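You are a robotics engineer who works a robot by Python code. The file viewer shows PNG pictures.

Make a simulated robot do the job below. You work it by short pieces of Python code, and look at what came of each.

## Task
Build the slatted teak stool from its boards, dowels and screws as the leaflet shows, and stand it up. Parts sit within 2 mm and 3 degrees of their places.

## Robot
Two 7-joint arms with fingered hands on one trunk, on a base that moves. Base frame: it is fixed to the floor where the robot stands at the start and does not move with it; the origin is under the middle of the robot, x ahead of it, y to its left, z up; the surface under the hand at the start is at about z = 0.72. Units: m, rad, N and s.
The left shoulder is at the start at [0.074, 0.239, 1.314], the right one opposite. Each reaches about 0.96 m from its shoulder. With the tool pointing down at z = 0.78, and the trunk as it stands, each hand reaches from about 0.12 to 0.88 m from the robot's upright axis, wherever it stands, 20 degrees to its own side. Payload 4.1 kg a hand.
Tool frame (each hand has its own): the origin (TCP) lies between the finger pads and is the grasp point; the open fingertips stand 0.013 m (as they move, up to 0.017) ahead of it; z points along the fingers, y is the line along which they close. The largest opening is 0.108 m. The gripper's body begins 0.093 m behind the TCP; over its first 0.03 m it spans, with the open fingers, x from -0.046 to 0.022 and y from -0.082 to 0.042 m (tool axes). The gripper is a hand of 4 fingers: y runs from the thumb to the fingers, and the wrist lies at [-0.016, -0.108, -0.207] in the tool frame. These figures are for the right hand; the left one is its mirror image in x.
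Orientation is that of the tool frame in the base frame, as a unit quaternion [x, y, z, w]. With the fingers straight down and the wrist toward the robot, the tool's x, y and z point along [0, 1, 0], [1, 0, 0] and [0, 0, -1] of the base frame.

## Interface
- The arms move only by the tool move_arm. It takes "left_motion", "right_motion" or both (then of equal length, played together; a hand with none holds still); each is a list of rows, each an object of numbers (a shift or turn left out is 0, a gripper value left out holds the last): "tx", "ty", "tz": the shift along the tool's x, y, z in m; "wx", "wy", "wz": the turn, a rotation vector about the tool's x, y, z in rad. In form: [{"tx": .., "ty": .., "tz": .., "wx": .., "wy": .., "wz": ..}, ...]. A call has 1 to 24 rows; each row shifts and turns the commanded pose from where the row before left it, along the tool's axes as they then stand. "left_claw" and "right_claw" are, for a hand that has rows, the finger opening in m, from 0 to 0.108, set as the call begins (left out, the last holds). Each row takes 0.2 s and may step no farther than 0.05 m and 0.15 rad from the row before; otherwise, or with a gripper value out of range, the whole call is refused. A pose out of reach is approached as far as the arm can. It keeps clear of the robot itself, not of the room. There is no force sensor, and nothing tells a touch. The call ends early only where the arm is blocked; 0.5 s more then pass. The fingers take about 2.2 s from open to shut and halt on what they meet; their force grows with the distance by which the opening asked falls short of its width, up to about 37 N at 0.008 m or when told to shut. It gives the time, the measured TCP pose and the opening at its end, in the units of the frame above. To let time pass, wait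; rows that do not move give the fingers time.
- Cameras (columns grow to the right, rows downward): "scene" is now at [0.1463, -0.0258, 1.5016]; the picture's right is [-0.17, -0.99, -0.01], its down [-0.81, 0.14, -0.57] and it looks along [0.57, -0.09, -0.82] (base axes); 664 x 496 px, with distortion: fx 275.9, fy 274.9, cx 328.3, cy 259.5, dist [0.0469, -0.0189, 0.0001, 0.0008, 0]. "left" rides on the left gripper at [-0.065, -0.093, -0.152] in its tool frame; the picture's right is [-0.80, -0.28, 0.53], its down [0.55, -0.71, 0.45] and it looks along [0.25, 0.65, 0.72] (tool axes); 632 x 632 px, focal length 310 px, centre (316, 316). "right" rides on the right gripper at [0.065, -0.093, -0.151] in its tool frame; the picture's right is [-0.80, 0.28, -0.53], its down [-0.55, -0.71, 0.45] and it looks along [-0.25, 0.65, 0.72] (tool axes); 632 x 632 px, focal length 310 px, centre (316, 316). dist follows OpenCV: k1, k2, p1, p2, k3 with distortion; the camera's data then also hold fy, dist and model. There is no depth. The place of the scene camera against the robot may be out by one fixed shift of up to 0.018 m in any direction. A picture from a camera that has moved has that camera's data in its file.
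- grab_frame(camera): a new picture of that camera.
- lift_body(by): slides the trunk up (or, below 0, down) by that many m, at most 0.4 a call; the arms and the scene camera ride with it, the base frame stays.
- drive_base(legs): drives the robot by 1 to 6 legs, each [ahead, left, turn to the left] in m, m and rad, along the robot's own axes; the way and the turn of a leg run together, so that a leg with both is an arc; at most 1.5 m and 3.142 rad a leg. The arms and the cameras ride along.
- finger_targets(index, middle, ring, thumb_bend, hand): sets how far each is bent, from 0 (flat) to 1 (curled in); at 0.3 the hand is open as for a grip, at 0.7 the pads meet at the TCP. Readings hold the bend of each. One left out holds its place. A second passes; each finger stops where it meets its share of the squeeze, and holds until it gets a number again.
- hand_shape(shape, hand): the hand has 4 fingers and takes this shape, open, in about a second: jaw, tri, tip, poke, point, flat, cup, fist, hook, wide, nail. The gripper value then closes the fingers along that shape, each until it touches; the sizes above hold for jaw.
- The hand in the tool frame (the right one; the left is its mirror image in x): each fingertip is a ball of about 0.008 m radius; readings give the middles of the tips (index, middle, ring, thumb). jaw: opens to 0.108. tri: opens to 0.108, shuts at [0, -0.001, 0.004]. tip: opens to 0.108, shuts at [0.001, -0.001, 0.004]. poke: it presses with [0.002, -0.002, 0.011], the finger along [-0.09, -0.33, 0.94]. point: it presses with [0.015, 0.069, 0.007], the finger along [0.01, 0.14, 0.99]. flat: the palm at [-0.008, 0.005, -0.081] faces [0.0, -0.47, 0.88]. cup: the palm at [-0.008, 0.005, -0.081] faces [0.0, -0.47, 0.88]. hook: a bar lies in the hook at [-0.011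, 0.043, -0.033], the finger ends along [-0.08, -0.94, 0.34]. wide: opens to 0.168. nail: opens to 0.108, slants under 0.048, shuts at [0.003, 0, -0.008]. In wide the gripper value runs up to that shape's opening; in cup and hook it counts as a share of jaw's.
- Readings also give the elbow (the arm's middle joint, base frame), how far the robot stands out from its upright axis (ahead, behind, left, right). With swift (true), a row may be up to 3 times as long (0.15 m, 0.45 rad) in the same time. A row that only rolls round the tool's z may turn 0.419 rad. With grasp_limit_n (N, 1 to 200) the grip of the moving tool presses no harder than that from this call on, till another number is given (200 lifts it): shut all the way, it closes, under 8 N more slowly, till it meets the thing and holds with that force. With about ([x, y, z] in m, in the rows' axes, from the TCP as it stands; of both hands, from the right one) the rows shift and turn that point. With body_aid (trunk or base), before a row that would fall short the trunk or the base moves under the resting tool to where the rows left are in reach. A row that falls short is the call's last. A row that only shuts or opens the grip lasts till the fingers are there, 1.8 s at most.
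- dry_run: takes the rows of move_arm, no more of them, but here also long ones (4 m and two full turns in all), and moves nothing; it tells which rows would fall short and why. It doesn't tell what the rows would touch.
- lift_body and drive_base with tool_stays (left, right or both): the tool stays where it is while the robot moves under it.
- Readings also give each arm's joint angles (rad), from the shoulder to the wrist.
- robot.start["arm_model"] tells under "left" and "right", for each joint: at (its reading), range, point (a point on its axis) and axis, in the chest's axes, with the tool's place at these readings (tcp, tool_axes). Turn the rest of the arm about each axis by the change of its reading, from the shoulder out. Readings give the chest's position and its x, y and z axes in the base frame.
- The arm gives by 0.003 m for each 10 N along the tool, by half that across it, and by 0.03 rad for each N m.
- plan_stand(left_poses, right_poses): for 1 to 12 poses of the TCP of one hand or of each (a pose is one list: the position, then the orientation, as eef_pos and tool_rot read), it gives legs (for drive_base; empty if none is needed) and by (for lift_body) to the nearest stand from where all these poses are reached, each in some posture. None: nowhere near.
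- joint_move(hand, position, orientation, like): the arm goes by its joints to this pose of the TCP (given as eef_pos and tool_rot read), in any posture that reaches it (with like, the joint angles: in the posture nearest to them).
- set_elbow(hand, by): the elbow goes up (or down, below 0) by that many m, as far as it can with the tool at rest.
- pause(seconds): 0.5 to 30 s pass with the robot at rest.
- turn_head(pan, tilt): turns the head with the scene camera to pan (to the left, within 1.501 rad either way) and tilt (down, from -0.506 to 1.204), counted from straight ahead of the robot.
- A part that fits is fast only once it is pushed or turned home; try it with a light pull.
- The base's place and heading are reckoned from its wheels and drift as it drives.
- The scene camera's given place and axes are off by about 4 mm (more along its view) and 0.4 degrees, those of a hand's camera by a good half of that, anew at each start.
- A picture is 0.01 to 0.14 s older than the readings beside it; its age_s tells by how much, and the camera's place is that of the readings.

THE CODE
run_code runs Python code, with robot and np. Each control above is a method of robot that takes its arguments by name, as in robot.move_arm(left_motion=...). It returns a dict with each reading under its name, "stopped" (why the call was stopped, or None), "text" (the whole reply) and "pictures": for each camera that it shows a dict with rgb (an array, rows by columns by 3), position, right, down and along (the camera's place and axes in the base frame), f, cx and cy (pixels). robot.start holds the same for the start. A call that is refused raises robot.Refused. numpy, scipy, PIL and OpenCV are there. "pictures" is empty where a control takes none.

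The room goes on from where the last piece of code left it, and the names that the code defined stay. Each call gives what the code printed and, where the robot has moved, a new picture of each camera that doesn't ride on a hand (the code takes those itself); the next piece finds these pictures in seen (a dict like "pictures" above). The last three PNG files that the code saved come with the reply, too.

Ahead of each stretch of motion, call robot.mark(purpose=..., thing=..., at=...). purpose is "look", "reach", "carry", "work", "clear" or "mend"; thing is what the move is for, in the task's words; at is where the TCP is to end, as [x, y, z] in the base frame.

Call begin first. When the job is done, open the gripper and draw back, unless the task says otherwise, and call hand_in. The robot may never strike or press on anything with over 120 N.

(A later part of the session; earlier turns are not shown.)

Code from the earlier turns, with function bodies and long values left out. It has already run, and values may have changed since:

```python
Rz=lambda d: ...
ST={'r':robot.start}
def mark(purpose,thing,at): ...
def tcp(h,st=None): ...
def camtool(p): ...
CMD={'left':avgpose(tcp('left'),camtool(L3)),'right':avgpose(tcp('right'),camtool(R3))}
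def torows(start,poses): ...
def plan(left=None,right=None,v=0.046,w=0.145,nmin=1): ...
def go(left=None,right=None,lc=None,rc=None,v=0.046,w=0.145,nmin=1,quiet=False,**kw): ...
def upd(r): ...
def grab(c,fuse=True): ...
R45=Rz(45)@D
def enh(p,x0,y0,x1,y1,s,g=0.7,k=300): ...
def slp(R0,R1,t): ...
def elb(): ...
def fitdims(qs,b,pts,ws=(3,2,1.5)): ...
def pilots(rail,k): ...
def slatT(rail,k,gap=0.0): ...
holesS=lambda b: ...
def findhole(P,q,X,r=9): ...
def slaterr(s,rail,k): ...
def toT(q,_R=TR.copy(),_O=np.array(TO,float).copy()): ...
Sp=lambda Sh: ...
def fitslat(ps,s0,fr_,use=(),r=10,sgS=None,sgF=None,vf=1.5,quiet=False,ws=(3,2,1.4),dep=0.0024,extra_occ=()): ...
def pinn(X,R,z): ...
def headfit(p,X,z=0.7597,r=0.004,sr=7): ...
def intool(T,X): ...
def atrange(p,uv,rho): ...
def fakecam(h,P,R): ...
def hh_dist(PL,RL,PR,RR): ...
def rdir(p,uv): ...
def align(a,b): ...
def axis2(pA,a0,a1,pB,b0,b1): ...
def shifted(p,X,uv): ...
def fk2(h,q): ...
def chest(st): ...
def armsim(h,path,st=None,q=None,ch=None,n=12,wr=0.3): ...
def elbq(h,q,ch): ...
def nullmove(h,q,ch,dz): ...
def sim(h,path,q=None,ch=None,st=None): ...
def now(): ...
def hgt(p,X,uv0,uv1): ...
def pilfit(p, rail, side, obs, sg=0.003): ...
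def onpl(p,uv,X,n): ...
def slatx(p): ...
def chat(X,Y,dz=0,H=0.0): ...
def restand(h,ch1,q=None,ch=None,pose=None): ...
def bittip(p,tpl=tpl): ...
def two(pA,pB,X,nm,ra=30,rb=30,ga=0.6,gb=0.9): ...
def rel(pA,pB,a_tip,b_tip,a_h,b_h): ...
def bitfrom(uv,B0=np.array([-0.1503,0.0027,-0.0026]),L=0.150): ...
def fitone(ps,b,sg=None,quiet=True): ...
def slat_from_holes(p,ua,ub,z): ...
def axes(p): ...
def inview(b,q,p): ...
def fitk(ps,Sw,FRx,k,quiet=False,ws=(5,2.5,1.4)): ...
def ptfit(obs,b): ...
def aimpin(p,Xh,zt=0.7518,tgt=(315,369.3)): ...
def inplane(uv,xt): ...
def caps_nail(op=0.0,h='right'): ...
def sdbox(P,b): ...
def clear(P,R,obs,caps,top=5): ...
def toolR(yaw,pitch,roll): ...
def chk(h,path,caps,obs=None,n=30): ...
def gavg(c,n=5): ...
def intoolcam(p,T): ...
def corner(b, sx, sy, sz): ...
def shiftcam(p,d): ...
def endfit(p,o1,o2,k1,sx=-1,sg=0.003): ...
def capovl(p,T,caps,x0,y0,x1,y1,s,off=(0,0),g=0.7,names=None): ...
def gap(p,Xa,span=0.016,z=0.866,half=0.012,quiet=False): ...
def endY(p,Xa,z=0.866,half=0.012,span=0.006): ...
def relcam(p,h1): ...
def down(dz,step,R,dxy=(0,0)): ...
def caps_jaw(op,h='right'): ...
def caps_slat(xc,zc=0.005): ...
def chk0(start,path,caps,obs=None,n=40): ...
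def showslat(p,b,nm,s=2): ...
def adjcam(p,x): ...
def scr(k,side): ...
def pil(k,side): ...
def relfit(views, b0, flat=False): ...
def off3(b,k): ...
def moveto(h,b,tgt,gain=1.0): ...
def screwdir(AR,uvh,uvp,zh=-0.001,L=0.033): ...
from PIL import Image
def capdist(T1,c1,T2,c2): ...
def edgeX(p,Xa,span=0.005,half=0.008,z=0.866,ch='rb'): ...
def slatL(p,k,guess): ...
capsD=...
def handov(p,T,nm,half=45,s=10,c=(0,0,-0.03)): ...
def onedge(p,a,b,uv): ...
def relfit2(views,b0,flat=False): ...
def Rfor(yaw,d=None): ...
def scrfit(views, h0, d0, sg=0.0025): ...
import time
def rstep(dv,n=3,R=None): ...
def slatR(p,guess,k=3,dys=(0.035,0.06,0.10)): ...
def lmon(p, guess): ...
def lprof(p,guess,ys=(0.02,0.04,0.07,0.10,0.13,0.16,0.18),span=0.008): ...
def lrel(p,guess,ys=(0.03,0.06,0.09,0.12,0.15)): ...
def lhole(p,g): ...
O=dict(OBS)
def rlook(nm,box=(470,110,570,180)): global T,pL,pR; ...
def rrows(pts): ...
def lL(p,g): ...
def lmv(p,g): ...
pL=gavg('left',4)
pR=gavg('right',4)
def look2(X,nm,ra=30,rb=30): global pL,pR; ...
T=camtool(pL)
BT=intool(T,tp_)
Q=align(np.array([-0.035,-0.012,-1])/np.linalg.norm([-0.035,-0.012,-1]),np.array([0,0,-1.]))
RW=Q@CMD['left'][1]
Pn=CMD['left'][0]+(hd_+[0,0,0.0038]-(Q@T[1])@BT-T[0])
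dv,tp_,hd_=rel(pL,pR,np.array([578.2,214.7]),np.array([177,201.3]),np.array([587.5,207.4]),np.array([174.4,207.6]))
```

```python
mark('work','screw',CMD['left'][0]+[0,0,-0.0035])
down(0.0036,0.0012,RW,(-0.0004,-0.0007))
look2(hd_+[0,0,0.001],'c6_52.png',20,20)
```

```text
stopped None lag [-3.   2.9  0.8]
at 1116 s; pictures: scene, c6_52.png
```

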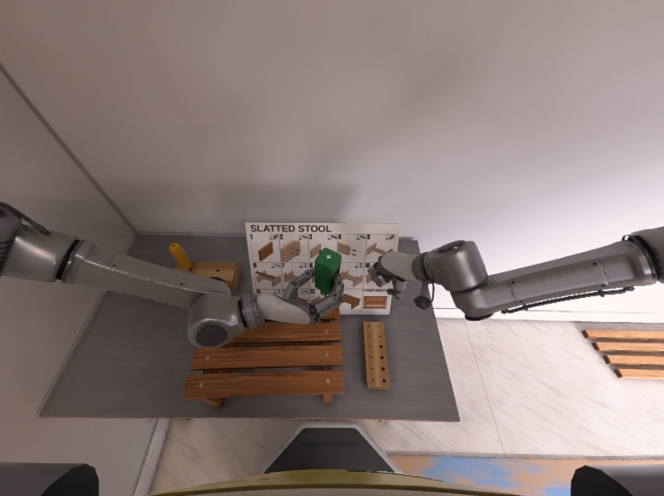

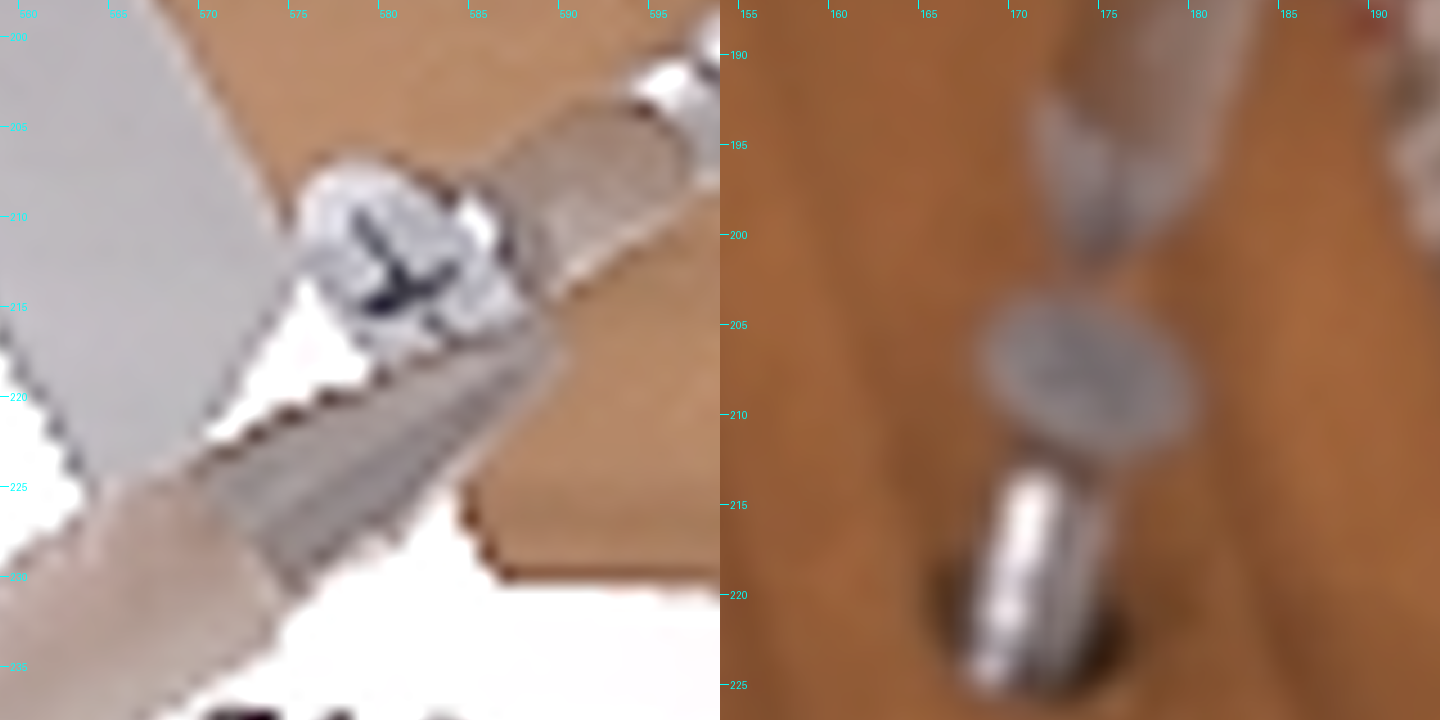

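```python
dv,tp_,hd_=rel(pL,pR,np.array([589.3,216.3]),np.array([174.8,202]),np.array([581.7,213.7]),np.array([174.4,207.8]))
T=camtool(pL); print(intool(T,tp_)); r=ST['r']; print(r['left_fingertips'],r['left_grip_width'])
p2=grab('left'); p3=grab('left'); W=Image.new('RGB',(1440,720)); W.paste(enh(p2,560,195,600,235,18,0.6),(0,0)); W.paste(enh(p3,560,195,600,235,18,0.6),(720,0)); W.save('c6_53.png')
```

```text
tip [ 0.234  -0.1615  0.8829] head [ 0.2329 -0.1665  0.8822] head-tip mm [-1.1 -4.9 -0.7] res [ 0.   2.5 -1.5  0.5] [ 0.1  2.2 -1.4  0.4]
[-0.154  -0.0036 -0.0025]
[[-0.0101, 0.0231, 0.0031], [0.0087, 0.0235, 0.0039], [0.0275, 0.0238, -0.0002], [0.0013, -0.0283, 0.0036]] 0.0279
at 1116 s; pictures: c6_53.png
```

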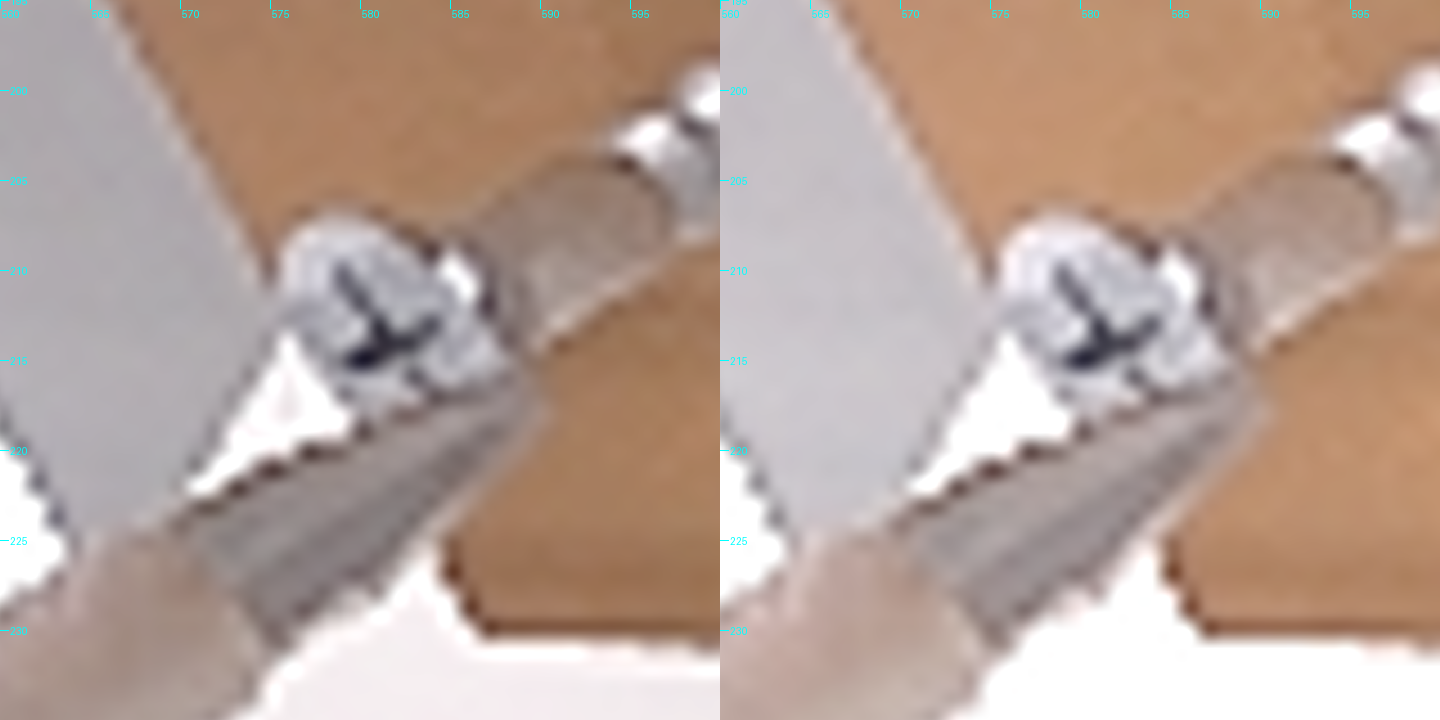

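```python
def lrows(ds,R=None):
    P,R0=CMD['left']; R=R0 if R is None else R; pts=[(P+np.array(d_)/1000,R) for d_ in ds]
    r=upd(robot.move_arm(left_motion=torows(CMD['left'],pts))); CMD['left']=pts[-1]; print(r.get('stopped'),'lag',np.round((tcp('left')[0]-CMD['left'][0])*1000,1),r['left_fingertips'])
mark('mend','screw',CMD['left'][0]+[-0.0008,-0.004,0.0015])
lrows([(0,0,1.6),(-0.4,-2,1.6),(-0.7,-4,1.6)])
look2(hd_+[0,0,0.001],'c6_54.png',20,20)
```

```text
None lag [-3.9  3.2  0.4] [[-0.0091, 0.0229, 0.0041], [0.0102, 0.0231, 0.0044], [0.0275, 0.0238, -0.0002], [0.0013, -0.0283, 0.0036]]
at 1117 s; pictures: scene, c6_54.png
```

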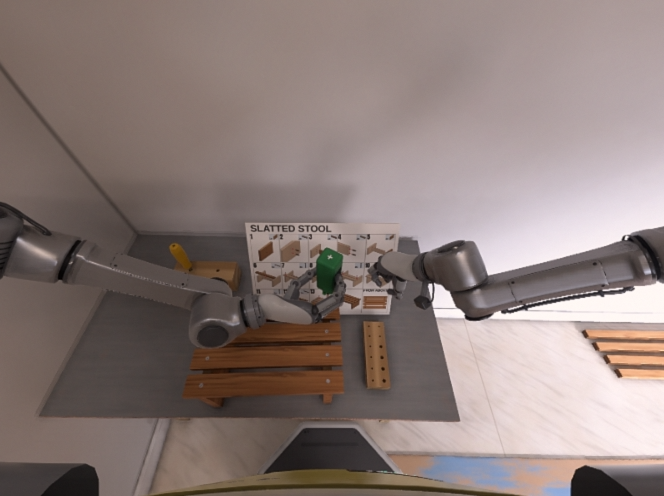

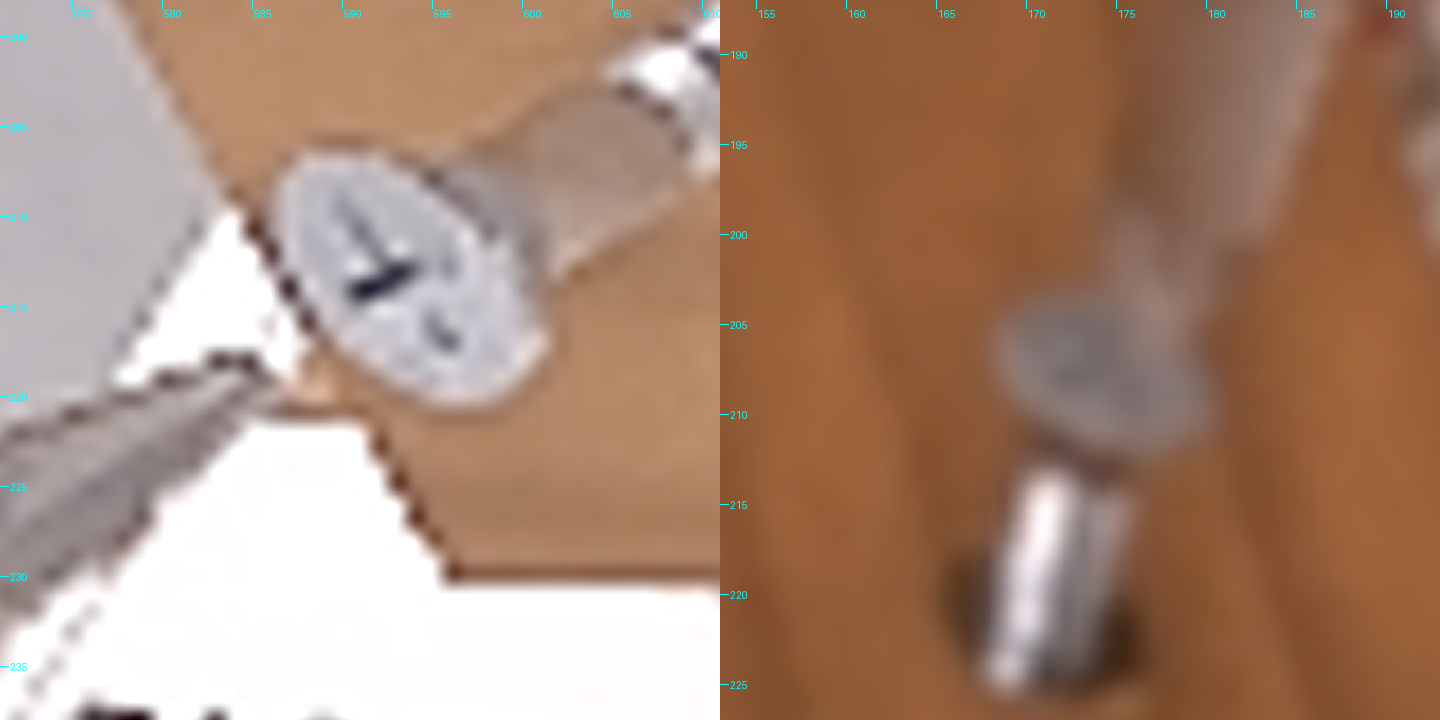

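```python
dv,tp_,hd_=rel(pL,pR,np.array([585.7,219.2]),np.array([177.2,206.3]),np.array([593.6,213.5]),np.array([174.4,207.8]))
pR=gavg('right',10); a=pR['rgb'].astype(float); enh(pR,163,190,188,215,30,1.0,420).save('c6_55.png')
```

```text
tip [ 0.2338 -0.1677  0.8852] head [ 0.2329 -0.1664  0.8821] head-tip mm [-0.9  1.3 -3.1] res [ 0.   2.7 -1.7  0.6] [ 0.   2.5 -1.5  0.5]
at 1117 s; pictures: c6_55.png
```

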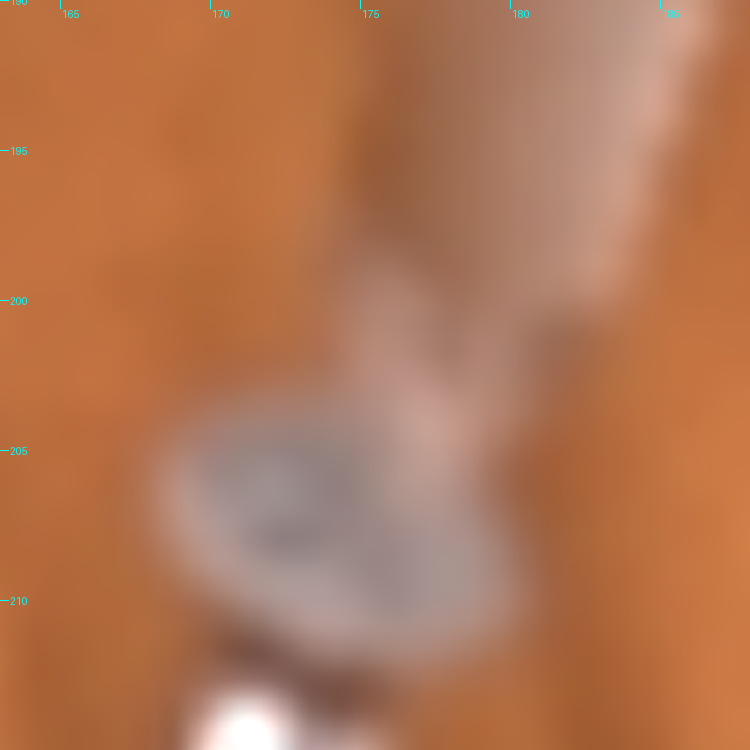

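```python
mark('work','screw',CMD['left'][0]+[0,0,-0.005])
lrows([(-0.7,1.0,-0.5),(-0.7,1.0,-1.7),(-0.7,1.0,-2.8),(-0.7,1.0,-3.9),(-0.7,1.0,-5.0)])
look2(hd_+[0,0,0.001],'c6_56.png',20,20)
```

```text
None lag [-2.1  0.9  2. ] [[-0.0091, 0.0229, 0.0041], [0.0102, 0.0231, 0.0044], [0.0275, 0.0238, -0.0002], [0.0013, -0.0283, 0.0036]]
at 1119 s; pictures: scene, c6_56.png
```

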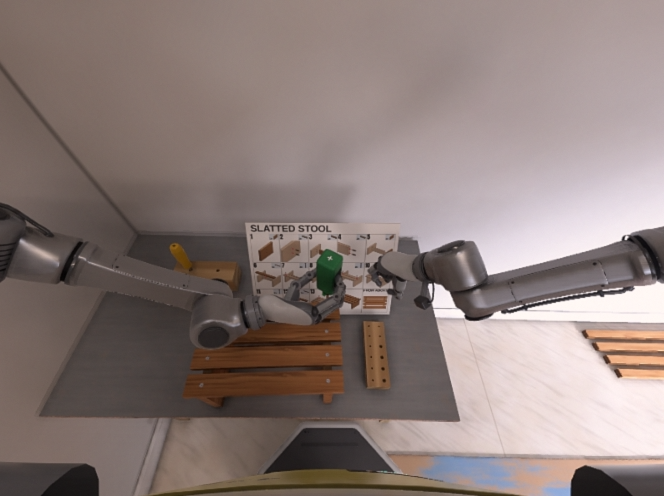

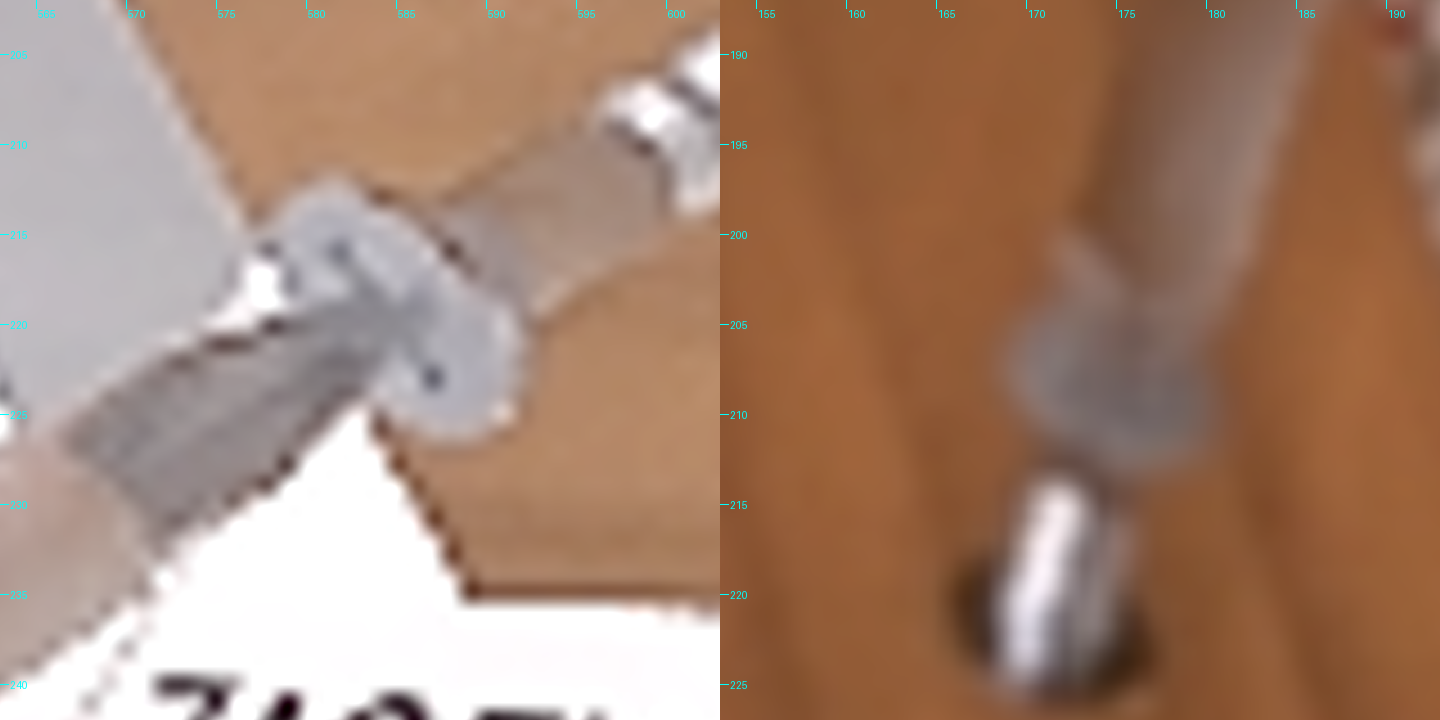

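```python
mark('work','screw',CMD['left'][0]+[0,0,-0.013])
down(0.013,0.001,RW,(0.0002,0.0002))
look2(np.array([0.2333,-0.1663,0.871]),'c6_57.png',24,24)
```

```text
stopped None lag [-2.2  2.1  8.1]
picture pose and reading differ [ 0.0028  0.0007 -0.0029]
picture pose and reading differ [ 0.0028  0.0007 -0.003 ]
at 1124 s; pictures: scene, c6_57.png
```

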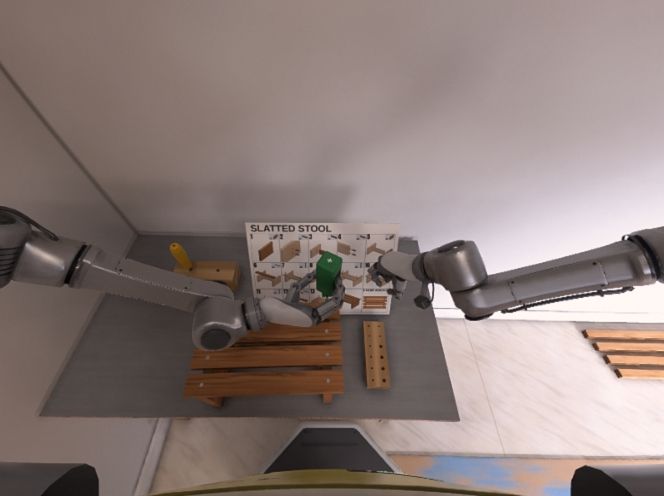

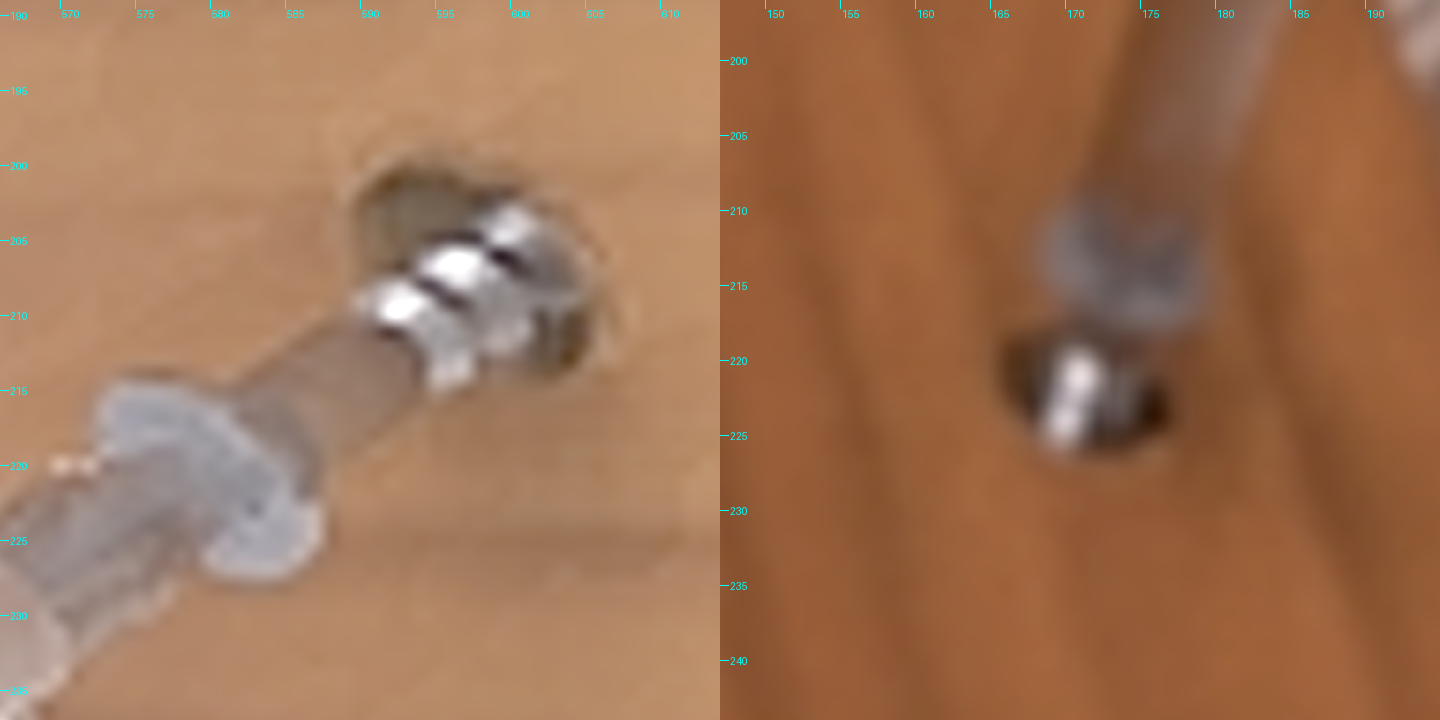

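```python
mark('work','screw',CMD['left'][0]+[0,0,-0.0105])
down(0.0105,0.0007,RW)
look2(np.array([0.2333,-0.1663,0.867]),'c6_58.png',20,20)
```

```text
stopped None lag [-0.9  2.2  8.9]
at 1130 s; pictures: scene, c6_58.png
```

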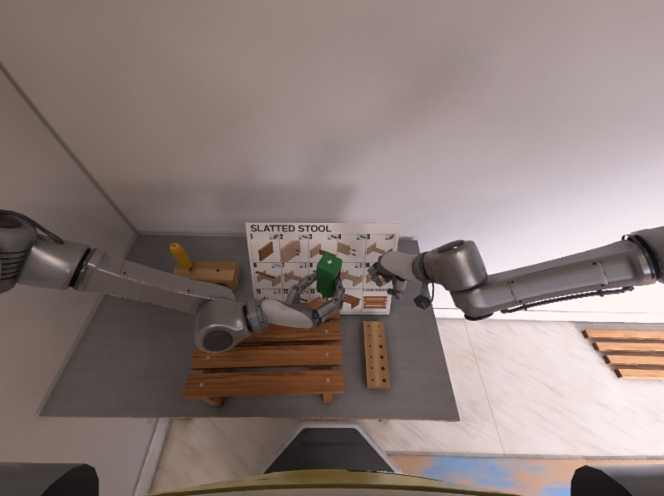

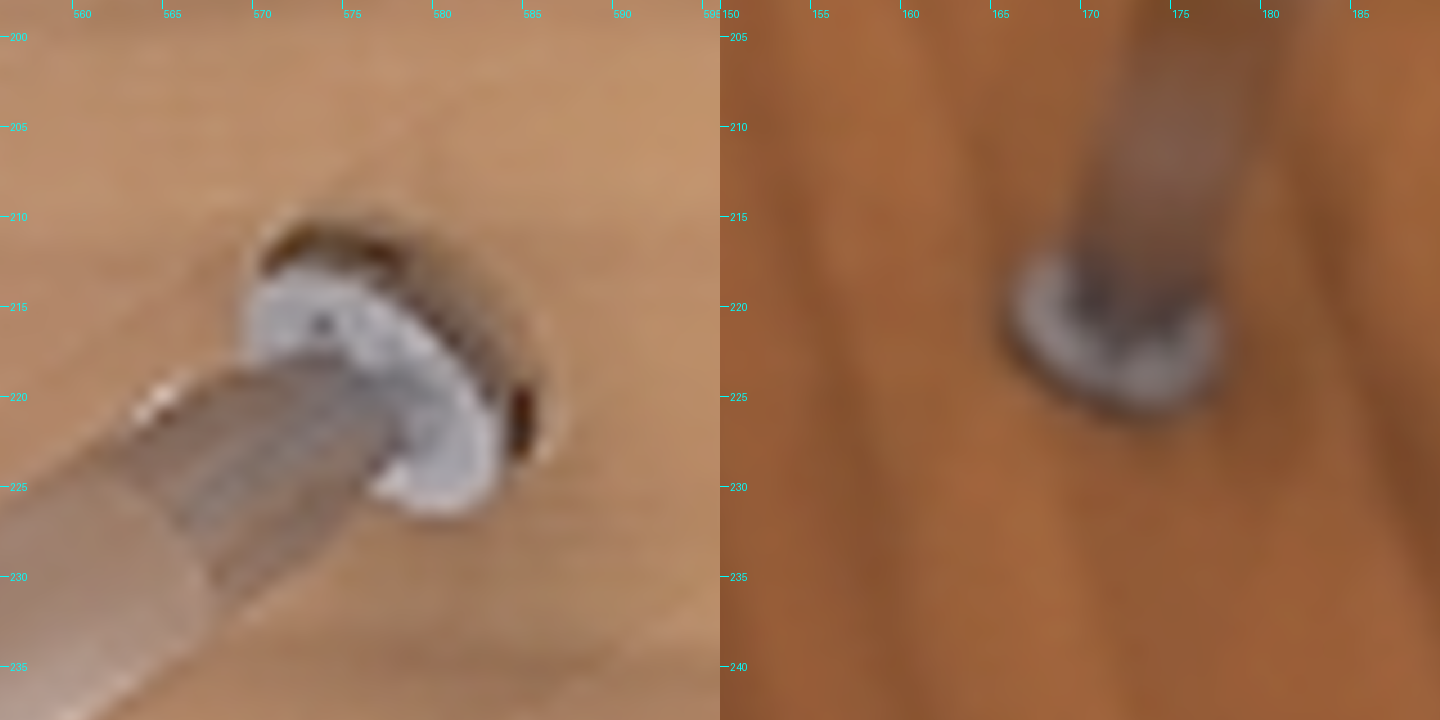

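```python
down(0.0021,0.0007,RW)
look2(np.array([0.2333,-0.1663,0.866]),'c6_59.png',20,20)
```

```text
stopped None lag [0.  0.8 7.9]
at 1132 s; pictures: scene, c6_59.png
```

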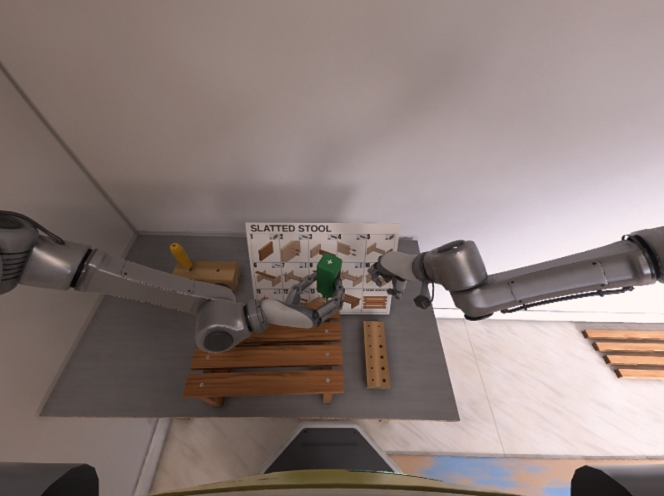

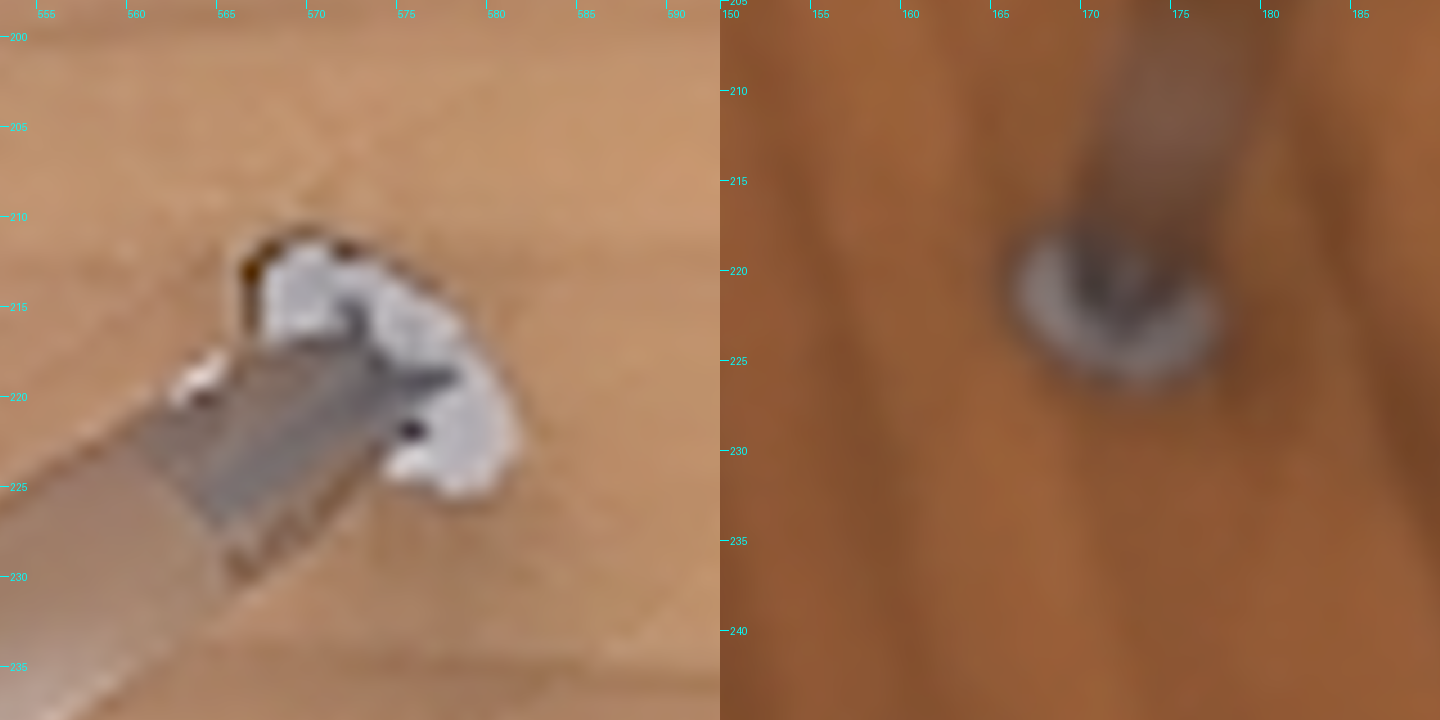

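```python
down(0.0021,0.0007,RW)
look2(np.array([0.2333,-0.1663,0.866]),'c6_60.png',20,20)
```

```text
stopped None lag [-0.7  0.9  9.6]
at 1133 s; pictures: scene, c6_60.png
```

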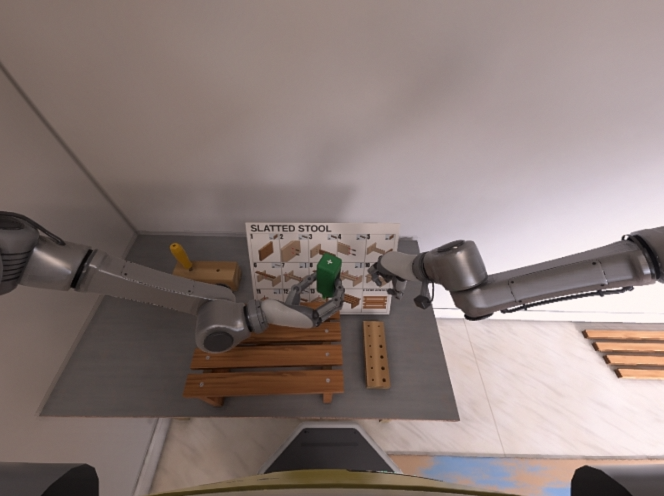

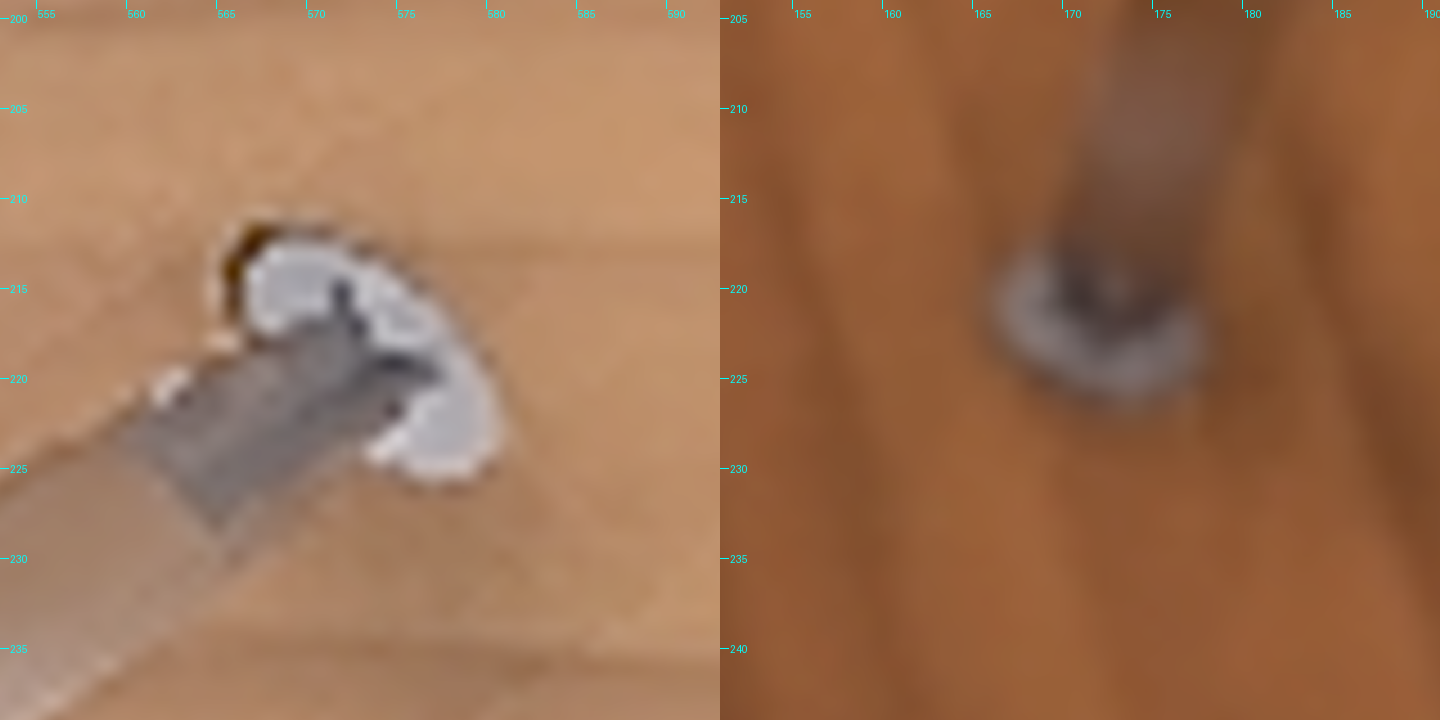

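```python
P,R=CMD['left']; RW2=Rz(23)@RW
HLh=np.array([0.2237,0.1105,0.882])
BT=np.array([-0.152,-0.001,-0.003])
Ph=HLh+[0,0,0.014]-RW2@BT+[0.001,0,0]
print(P,Ph)
up=P+[0,0,0.045]
mark('clear','screw',up)
go(left=[(up,R)],v=0.018)
time.sleep(0.4); pL=gavg('left',4); pR=gavg('right',4)
W=Image.new('RGB',(1440,720)); W.paste(enh(pL,560,185,620,245,12,0.6),(0,0)); W.paste(enh(pR,142,180,202,240,12,0.9),(720,0)); W.save('c6_61.png')
pl=[(np.array([0.232,-0.03,1.065]),slp(RW,RW2,0.5)),(np.array([Ph[0],0.08,1.06]),RW2),(Ph,RW2)]
PvL=np.array([0.244,-0.034,0.907])
pr=[(np.array([0.262,-0.21,0.92]),R45),(np.array([0.248,-0.08,0.915]),R45),(PvL,R45)]
O.pop('sR',None)
cD=[c for c in capsD if c[0]!='bit']+[('bit',np.array([-0.05,0,0]),BT,0.003)]
Od={k:v for k,v in O.items() if k!='drv'}
chk('left',pl,cD,Od,n=40); chk('right',pr,caps_nail(0.018),Od,n=40)
ps,rs,n=plan(pl,pr,0.04,0.145,1); print(n,min(capdist(a,cD,b,caps_nail(0.018)) for a,b in zip(ps['left'],ps['right'])))
sim('left',pl,st=now()); sim('right',pr,st=now())
```

```text
[ 0.2297 -0.173   1.0051] [0.2232 0.1051 1.0479]
rows 3 t 1135.1
left tcp [ 0.2284 -0.1715  1.0498] off(mm) [-1.3  1.5 -0.3] rot(mrad) [ 2.  3. -7.] grip 0.0276 q [ 1.05  0.92 -1.9   1.96 -1.81 -0.7   1.19]
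[((10.5, 'bit', 'sL'), np.float64(1.0)), ((14.7, 'bit', 'sL'), np.float64(0.97)), ((20.4, 'bit', 'sL'), np.float64(0.95)), ((26.3, 'bit', 'sL'), np.float64(0.92)), ((29.2, 'bit', 's4'), np.float64(0.0)), ((30.5, 'bit', 's4'), np.float64(0.03))]
[((38.5, 'idx1', 's4'), np.float64(1.0)), ((40.1, 'idx1', 's4'), np.float64(0.97)), ((41.6, 'idx1', 's4'), np.float64(0.95)), ((43.1, 'idx1', 's4'), np.float64(0.92)), ((44.5, 'idx1', 's4'), np.float64(0.9)), ((45.6, 'idx1', 's4'), np.float64(0.87))]
9 (0.079, 'body', 'idx3')
  [ 0.232 -0.03   1.065] [ 1.02  1.23 -1.95  2.05 -1.85 -0.81  1.25] elb [0.08  0.387 1.316] wr [0.08 0.15 1.08] mg 0.47 j4
  [0.223 0.08  1.06 ] [ 0.94  1.43 -2.    2.04 -1.88 -0.96  1.29] elb [0.017 0.426 1.343] wr [0.04 0.23 1.07] mg 0.47 j4
  [0.223 0.105 1.048] [ 0.93  1.45 -2.01  1.98 -1.95 -1.01  1.37] elb [0.011 0.428 1.346] wr [0.04 0.25 1.06] mg 0.54 j4
  [ 0.262 -0.21   0.92 ] [ 1.11  0.81 -1.87  2.07  0.14 -0.76  1.43] elb [ 0.176 -0.593  1.288] wr [ 0.2  -0.3   1.13] mg 0.44 j4
  [ 0.248 -0.08   0.915] [ 1.16  0.48 -1.83  1.95  0.24 -0.93  1.49] elb [ 0.213 -0.477  1.254] wr [ 0.18 -0.17  1.12] mg 0.56 j4
  [ 0.244 -0.034  0.907] [ 1.17  0.36 -1.82  1.86  0.28 -0.96  1.5 ] elb [ 0.216 -0.432  1.241] wr [ 0.18 -0.12  1.11] mg 0.65 j4
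at 1135 s; pictures: scene, c6_61.png
```

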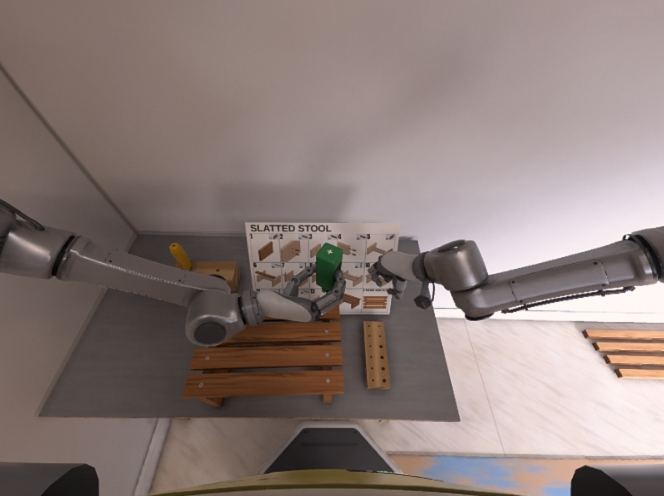

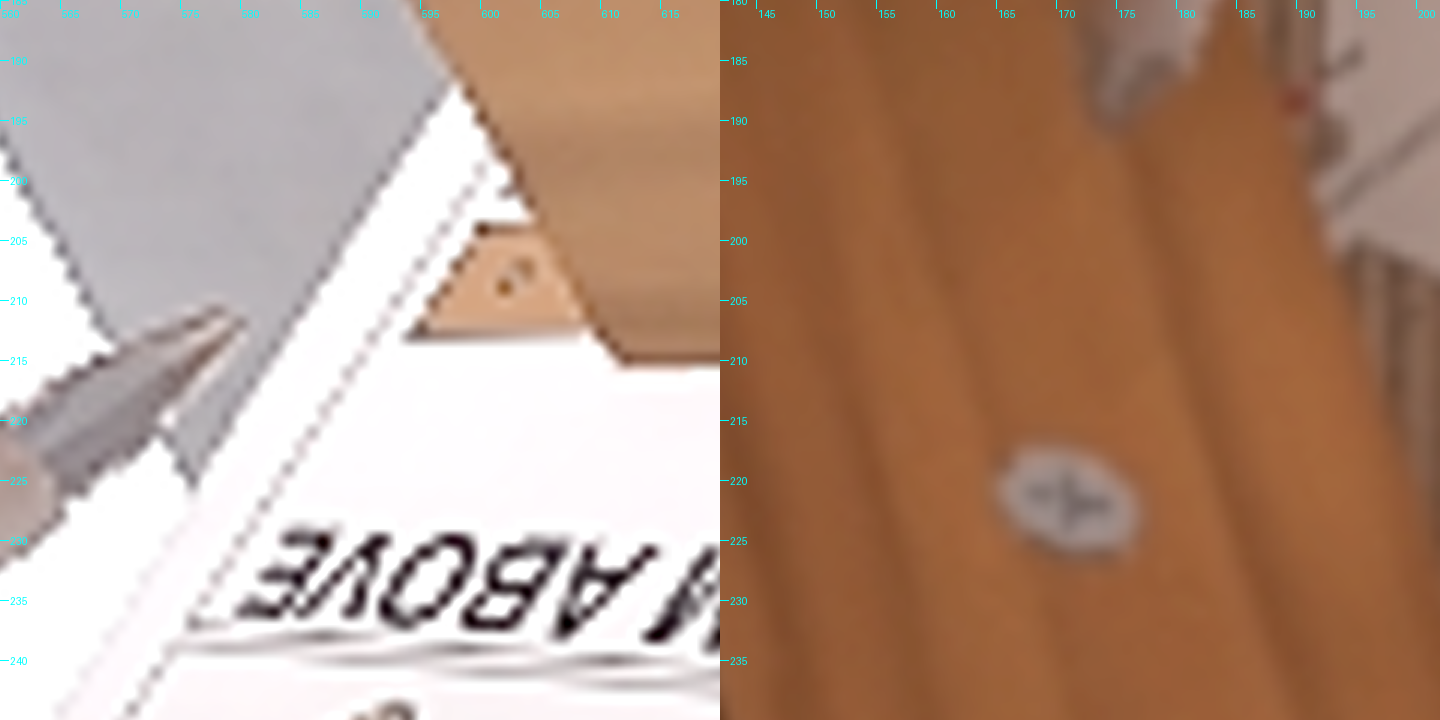

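```python
mark('carry','driver',Ph)
go(left=pl,right=pr,v=0.04); elb()
look2(HLh+[0,0,0.004],'c6_62.png',36,30)
```

```text
rows 9 t 1138.1
left tcp [0.2223 0.1077 1.0489] off(mm) [-1.   2.5  1. ] rot(mrad) [ 6.  2. -6.] grip 0.0276 q [ 0.92  1.46 -2.02  1.97 -1.98 -1.03  1.38]
right tcp [ 0.2395 -0.0342  0.9063] off(mm) [-4.5 -0.2 -0.7] rot(mrad) [4. 2. 8.] grip 0.0193 q [ 1.15  0.35 -1.82  1.87  0.26 -0.98  1.5 ]
elbows [-0.001  0.395  1.36 ] [ 0.213 -0.467  1.218]
at 1138 s; pictures: scene, c6_62.png
```

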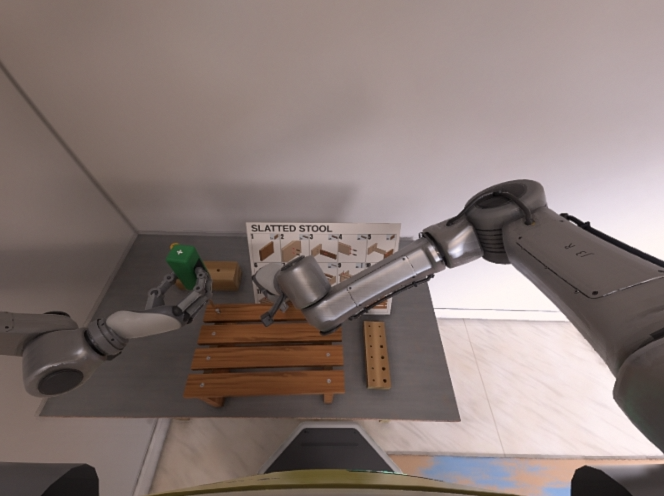

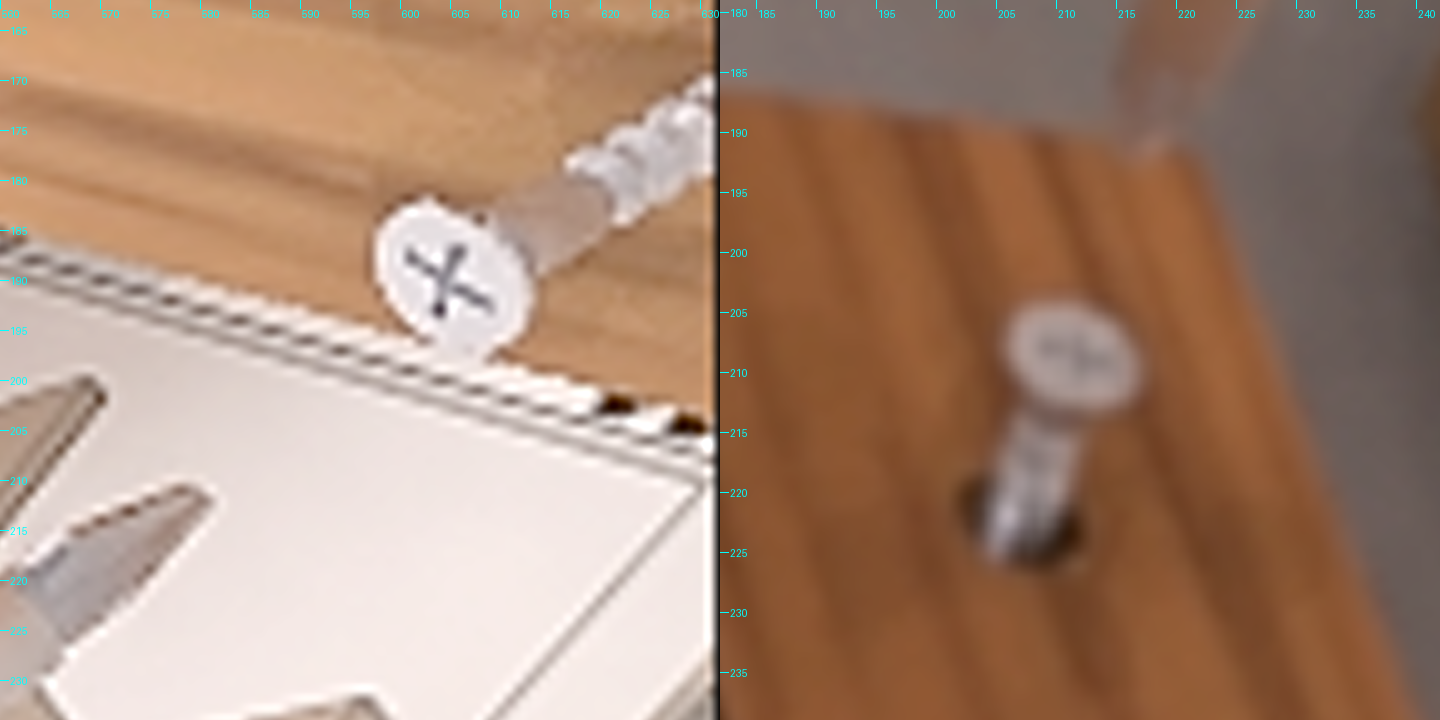

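```python
dv,tp_,hd_=rel(pL,pR,np.array([580.2,211.2]),np.array([216.5,192.5]),np.array([605.2,190.]),np.array([211.5,208.5]))
print('screw axis',axis2(pL,np.array([605.2,190.]),np.array([631.,174.3]),pR,np.array([211.5,208.5]),np.array([207.2,222.5])))
Pn=CMD['left'][0]+dv+[0,0,0.0036]
mark('reach','screw',Pn)
go(left=[(Pn,RW2)],nmin=4)
look2(hd_+[0,0,0.002],'c6_63.png',20,20)
```

```text
tip [0.2231 0.1138 0.8975] head [0.2229 0.1117 0.8837] head-tip mm [ -0.1  -2.2 -13.8] res [-1.6  4.6 -2.3  1.6] [-1.4  4.3 -2.1  1.3]
screw axis [ 0.0731  0.0097 -0.9973]
rows 4 t 1139.4
left tcp [0.2227 0.1061 1.0379] off(mm) [-0.4  3.1  0.1] rot(mrad) [ 5.  0. -8.] grip 0.0277 q [ 0.91  1.42 -2.04  1.94 -1.97 -1.05  1.36]
at 1139 s; pictures: scene, c6_63.png
```

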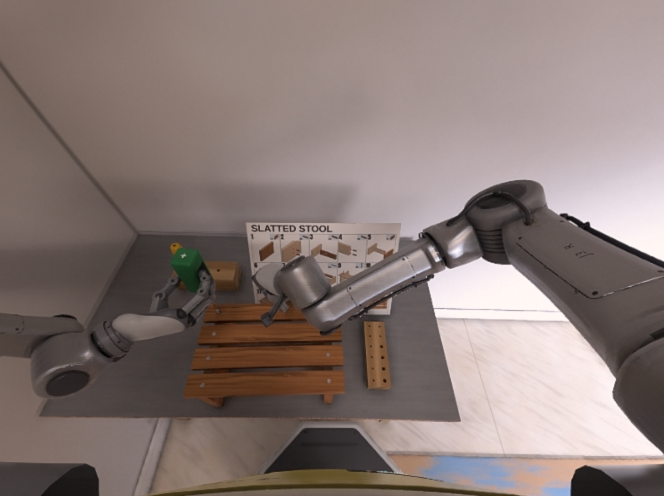

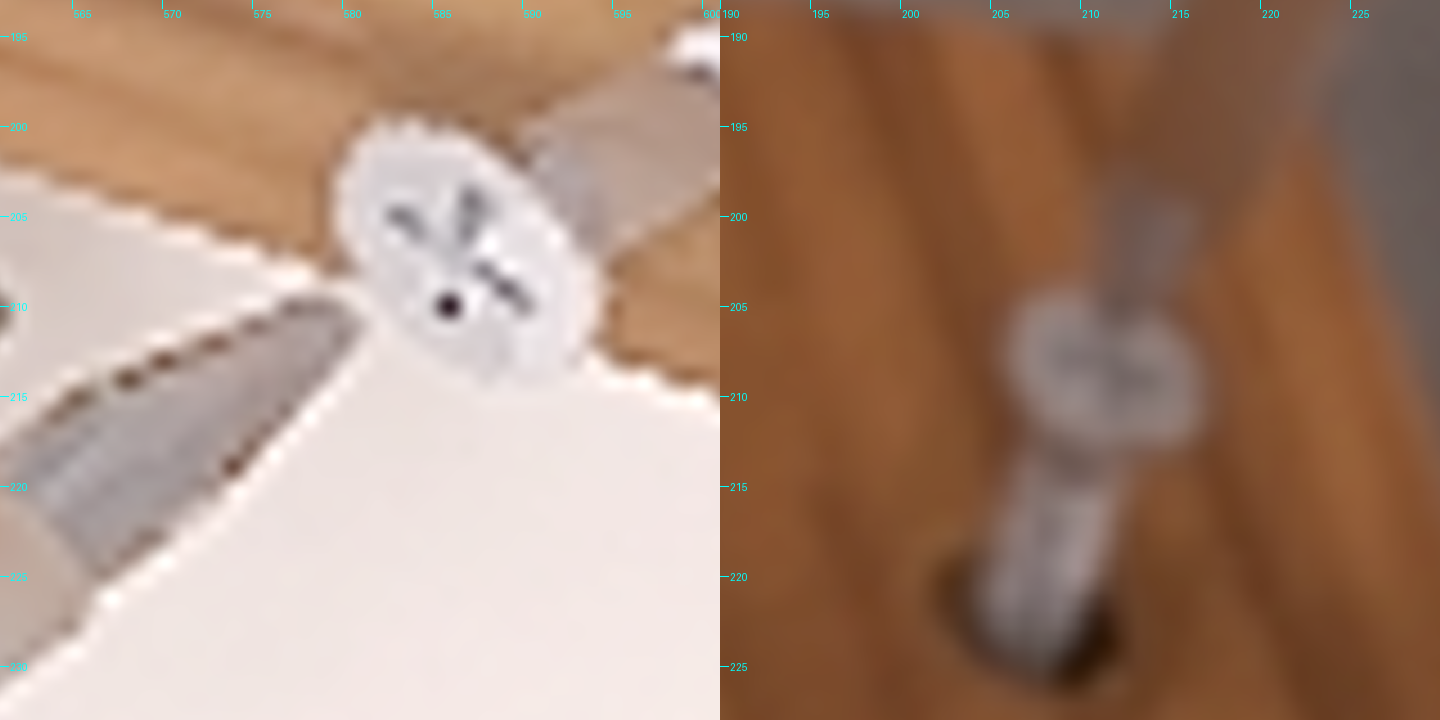

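```python
dv,tp_,hd_=rel(pL,pR,np.array([580.1,210.2]),np.array([212.4,205.6]),np.array([586.7,207.1]),np.array([211.4,208.6]))
```

```text
tip [0.2228 0.1117 0.8868] head [0.2232 0.1118 0.8838] head-tip mm [ 0.4  0.1 -3. ] res [-1.2  3.7 -1.8  1.3] [-1.   3.2 -1.5  1.1]
at 1139 s; pictures: none, as the robot has not moved
```

```python
mark('work','screw',CMD['left'][0]+[0,0,-0.005])
down(0.005,0.001,RW2,(0.0003,0.0001))
look2(hd_,'c6_64.png',20,20)
```

```text
stopped None lag [-0.2  1.7  1.6]
at 1141 s; pictures: scene, c6_64.png
```

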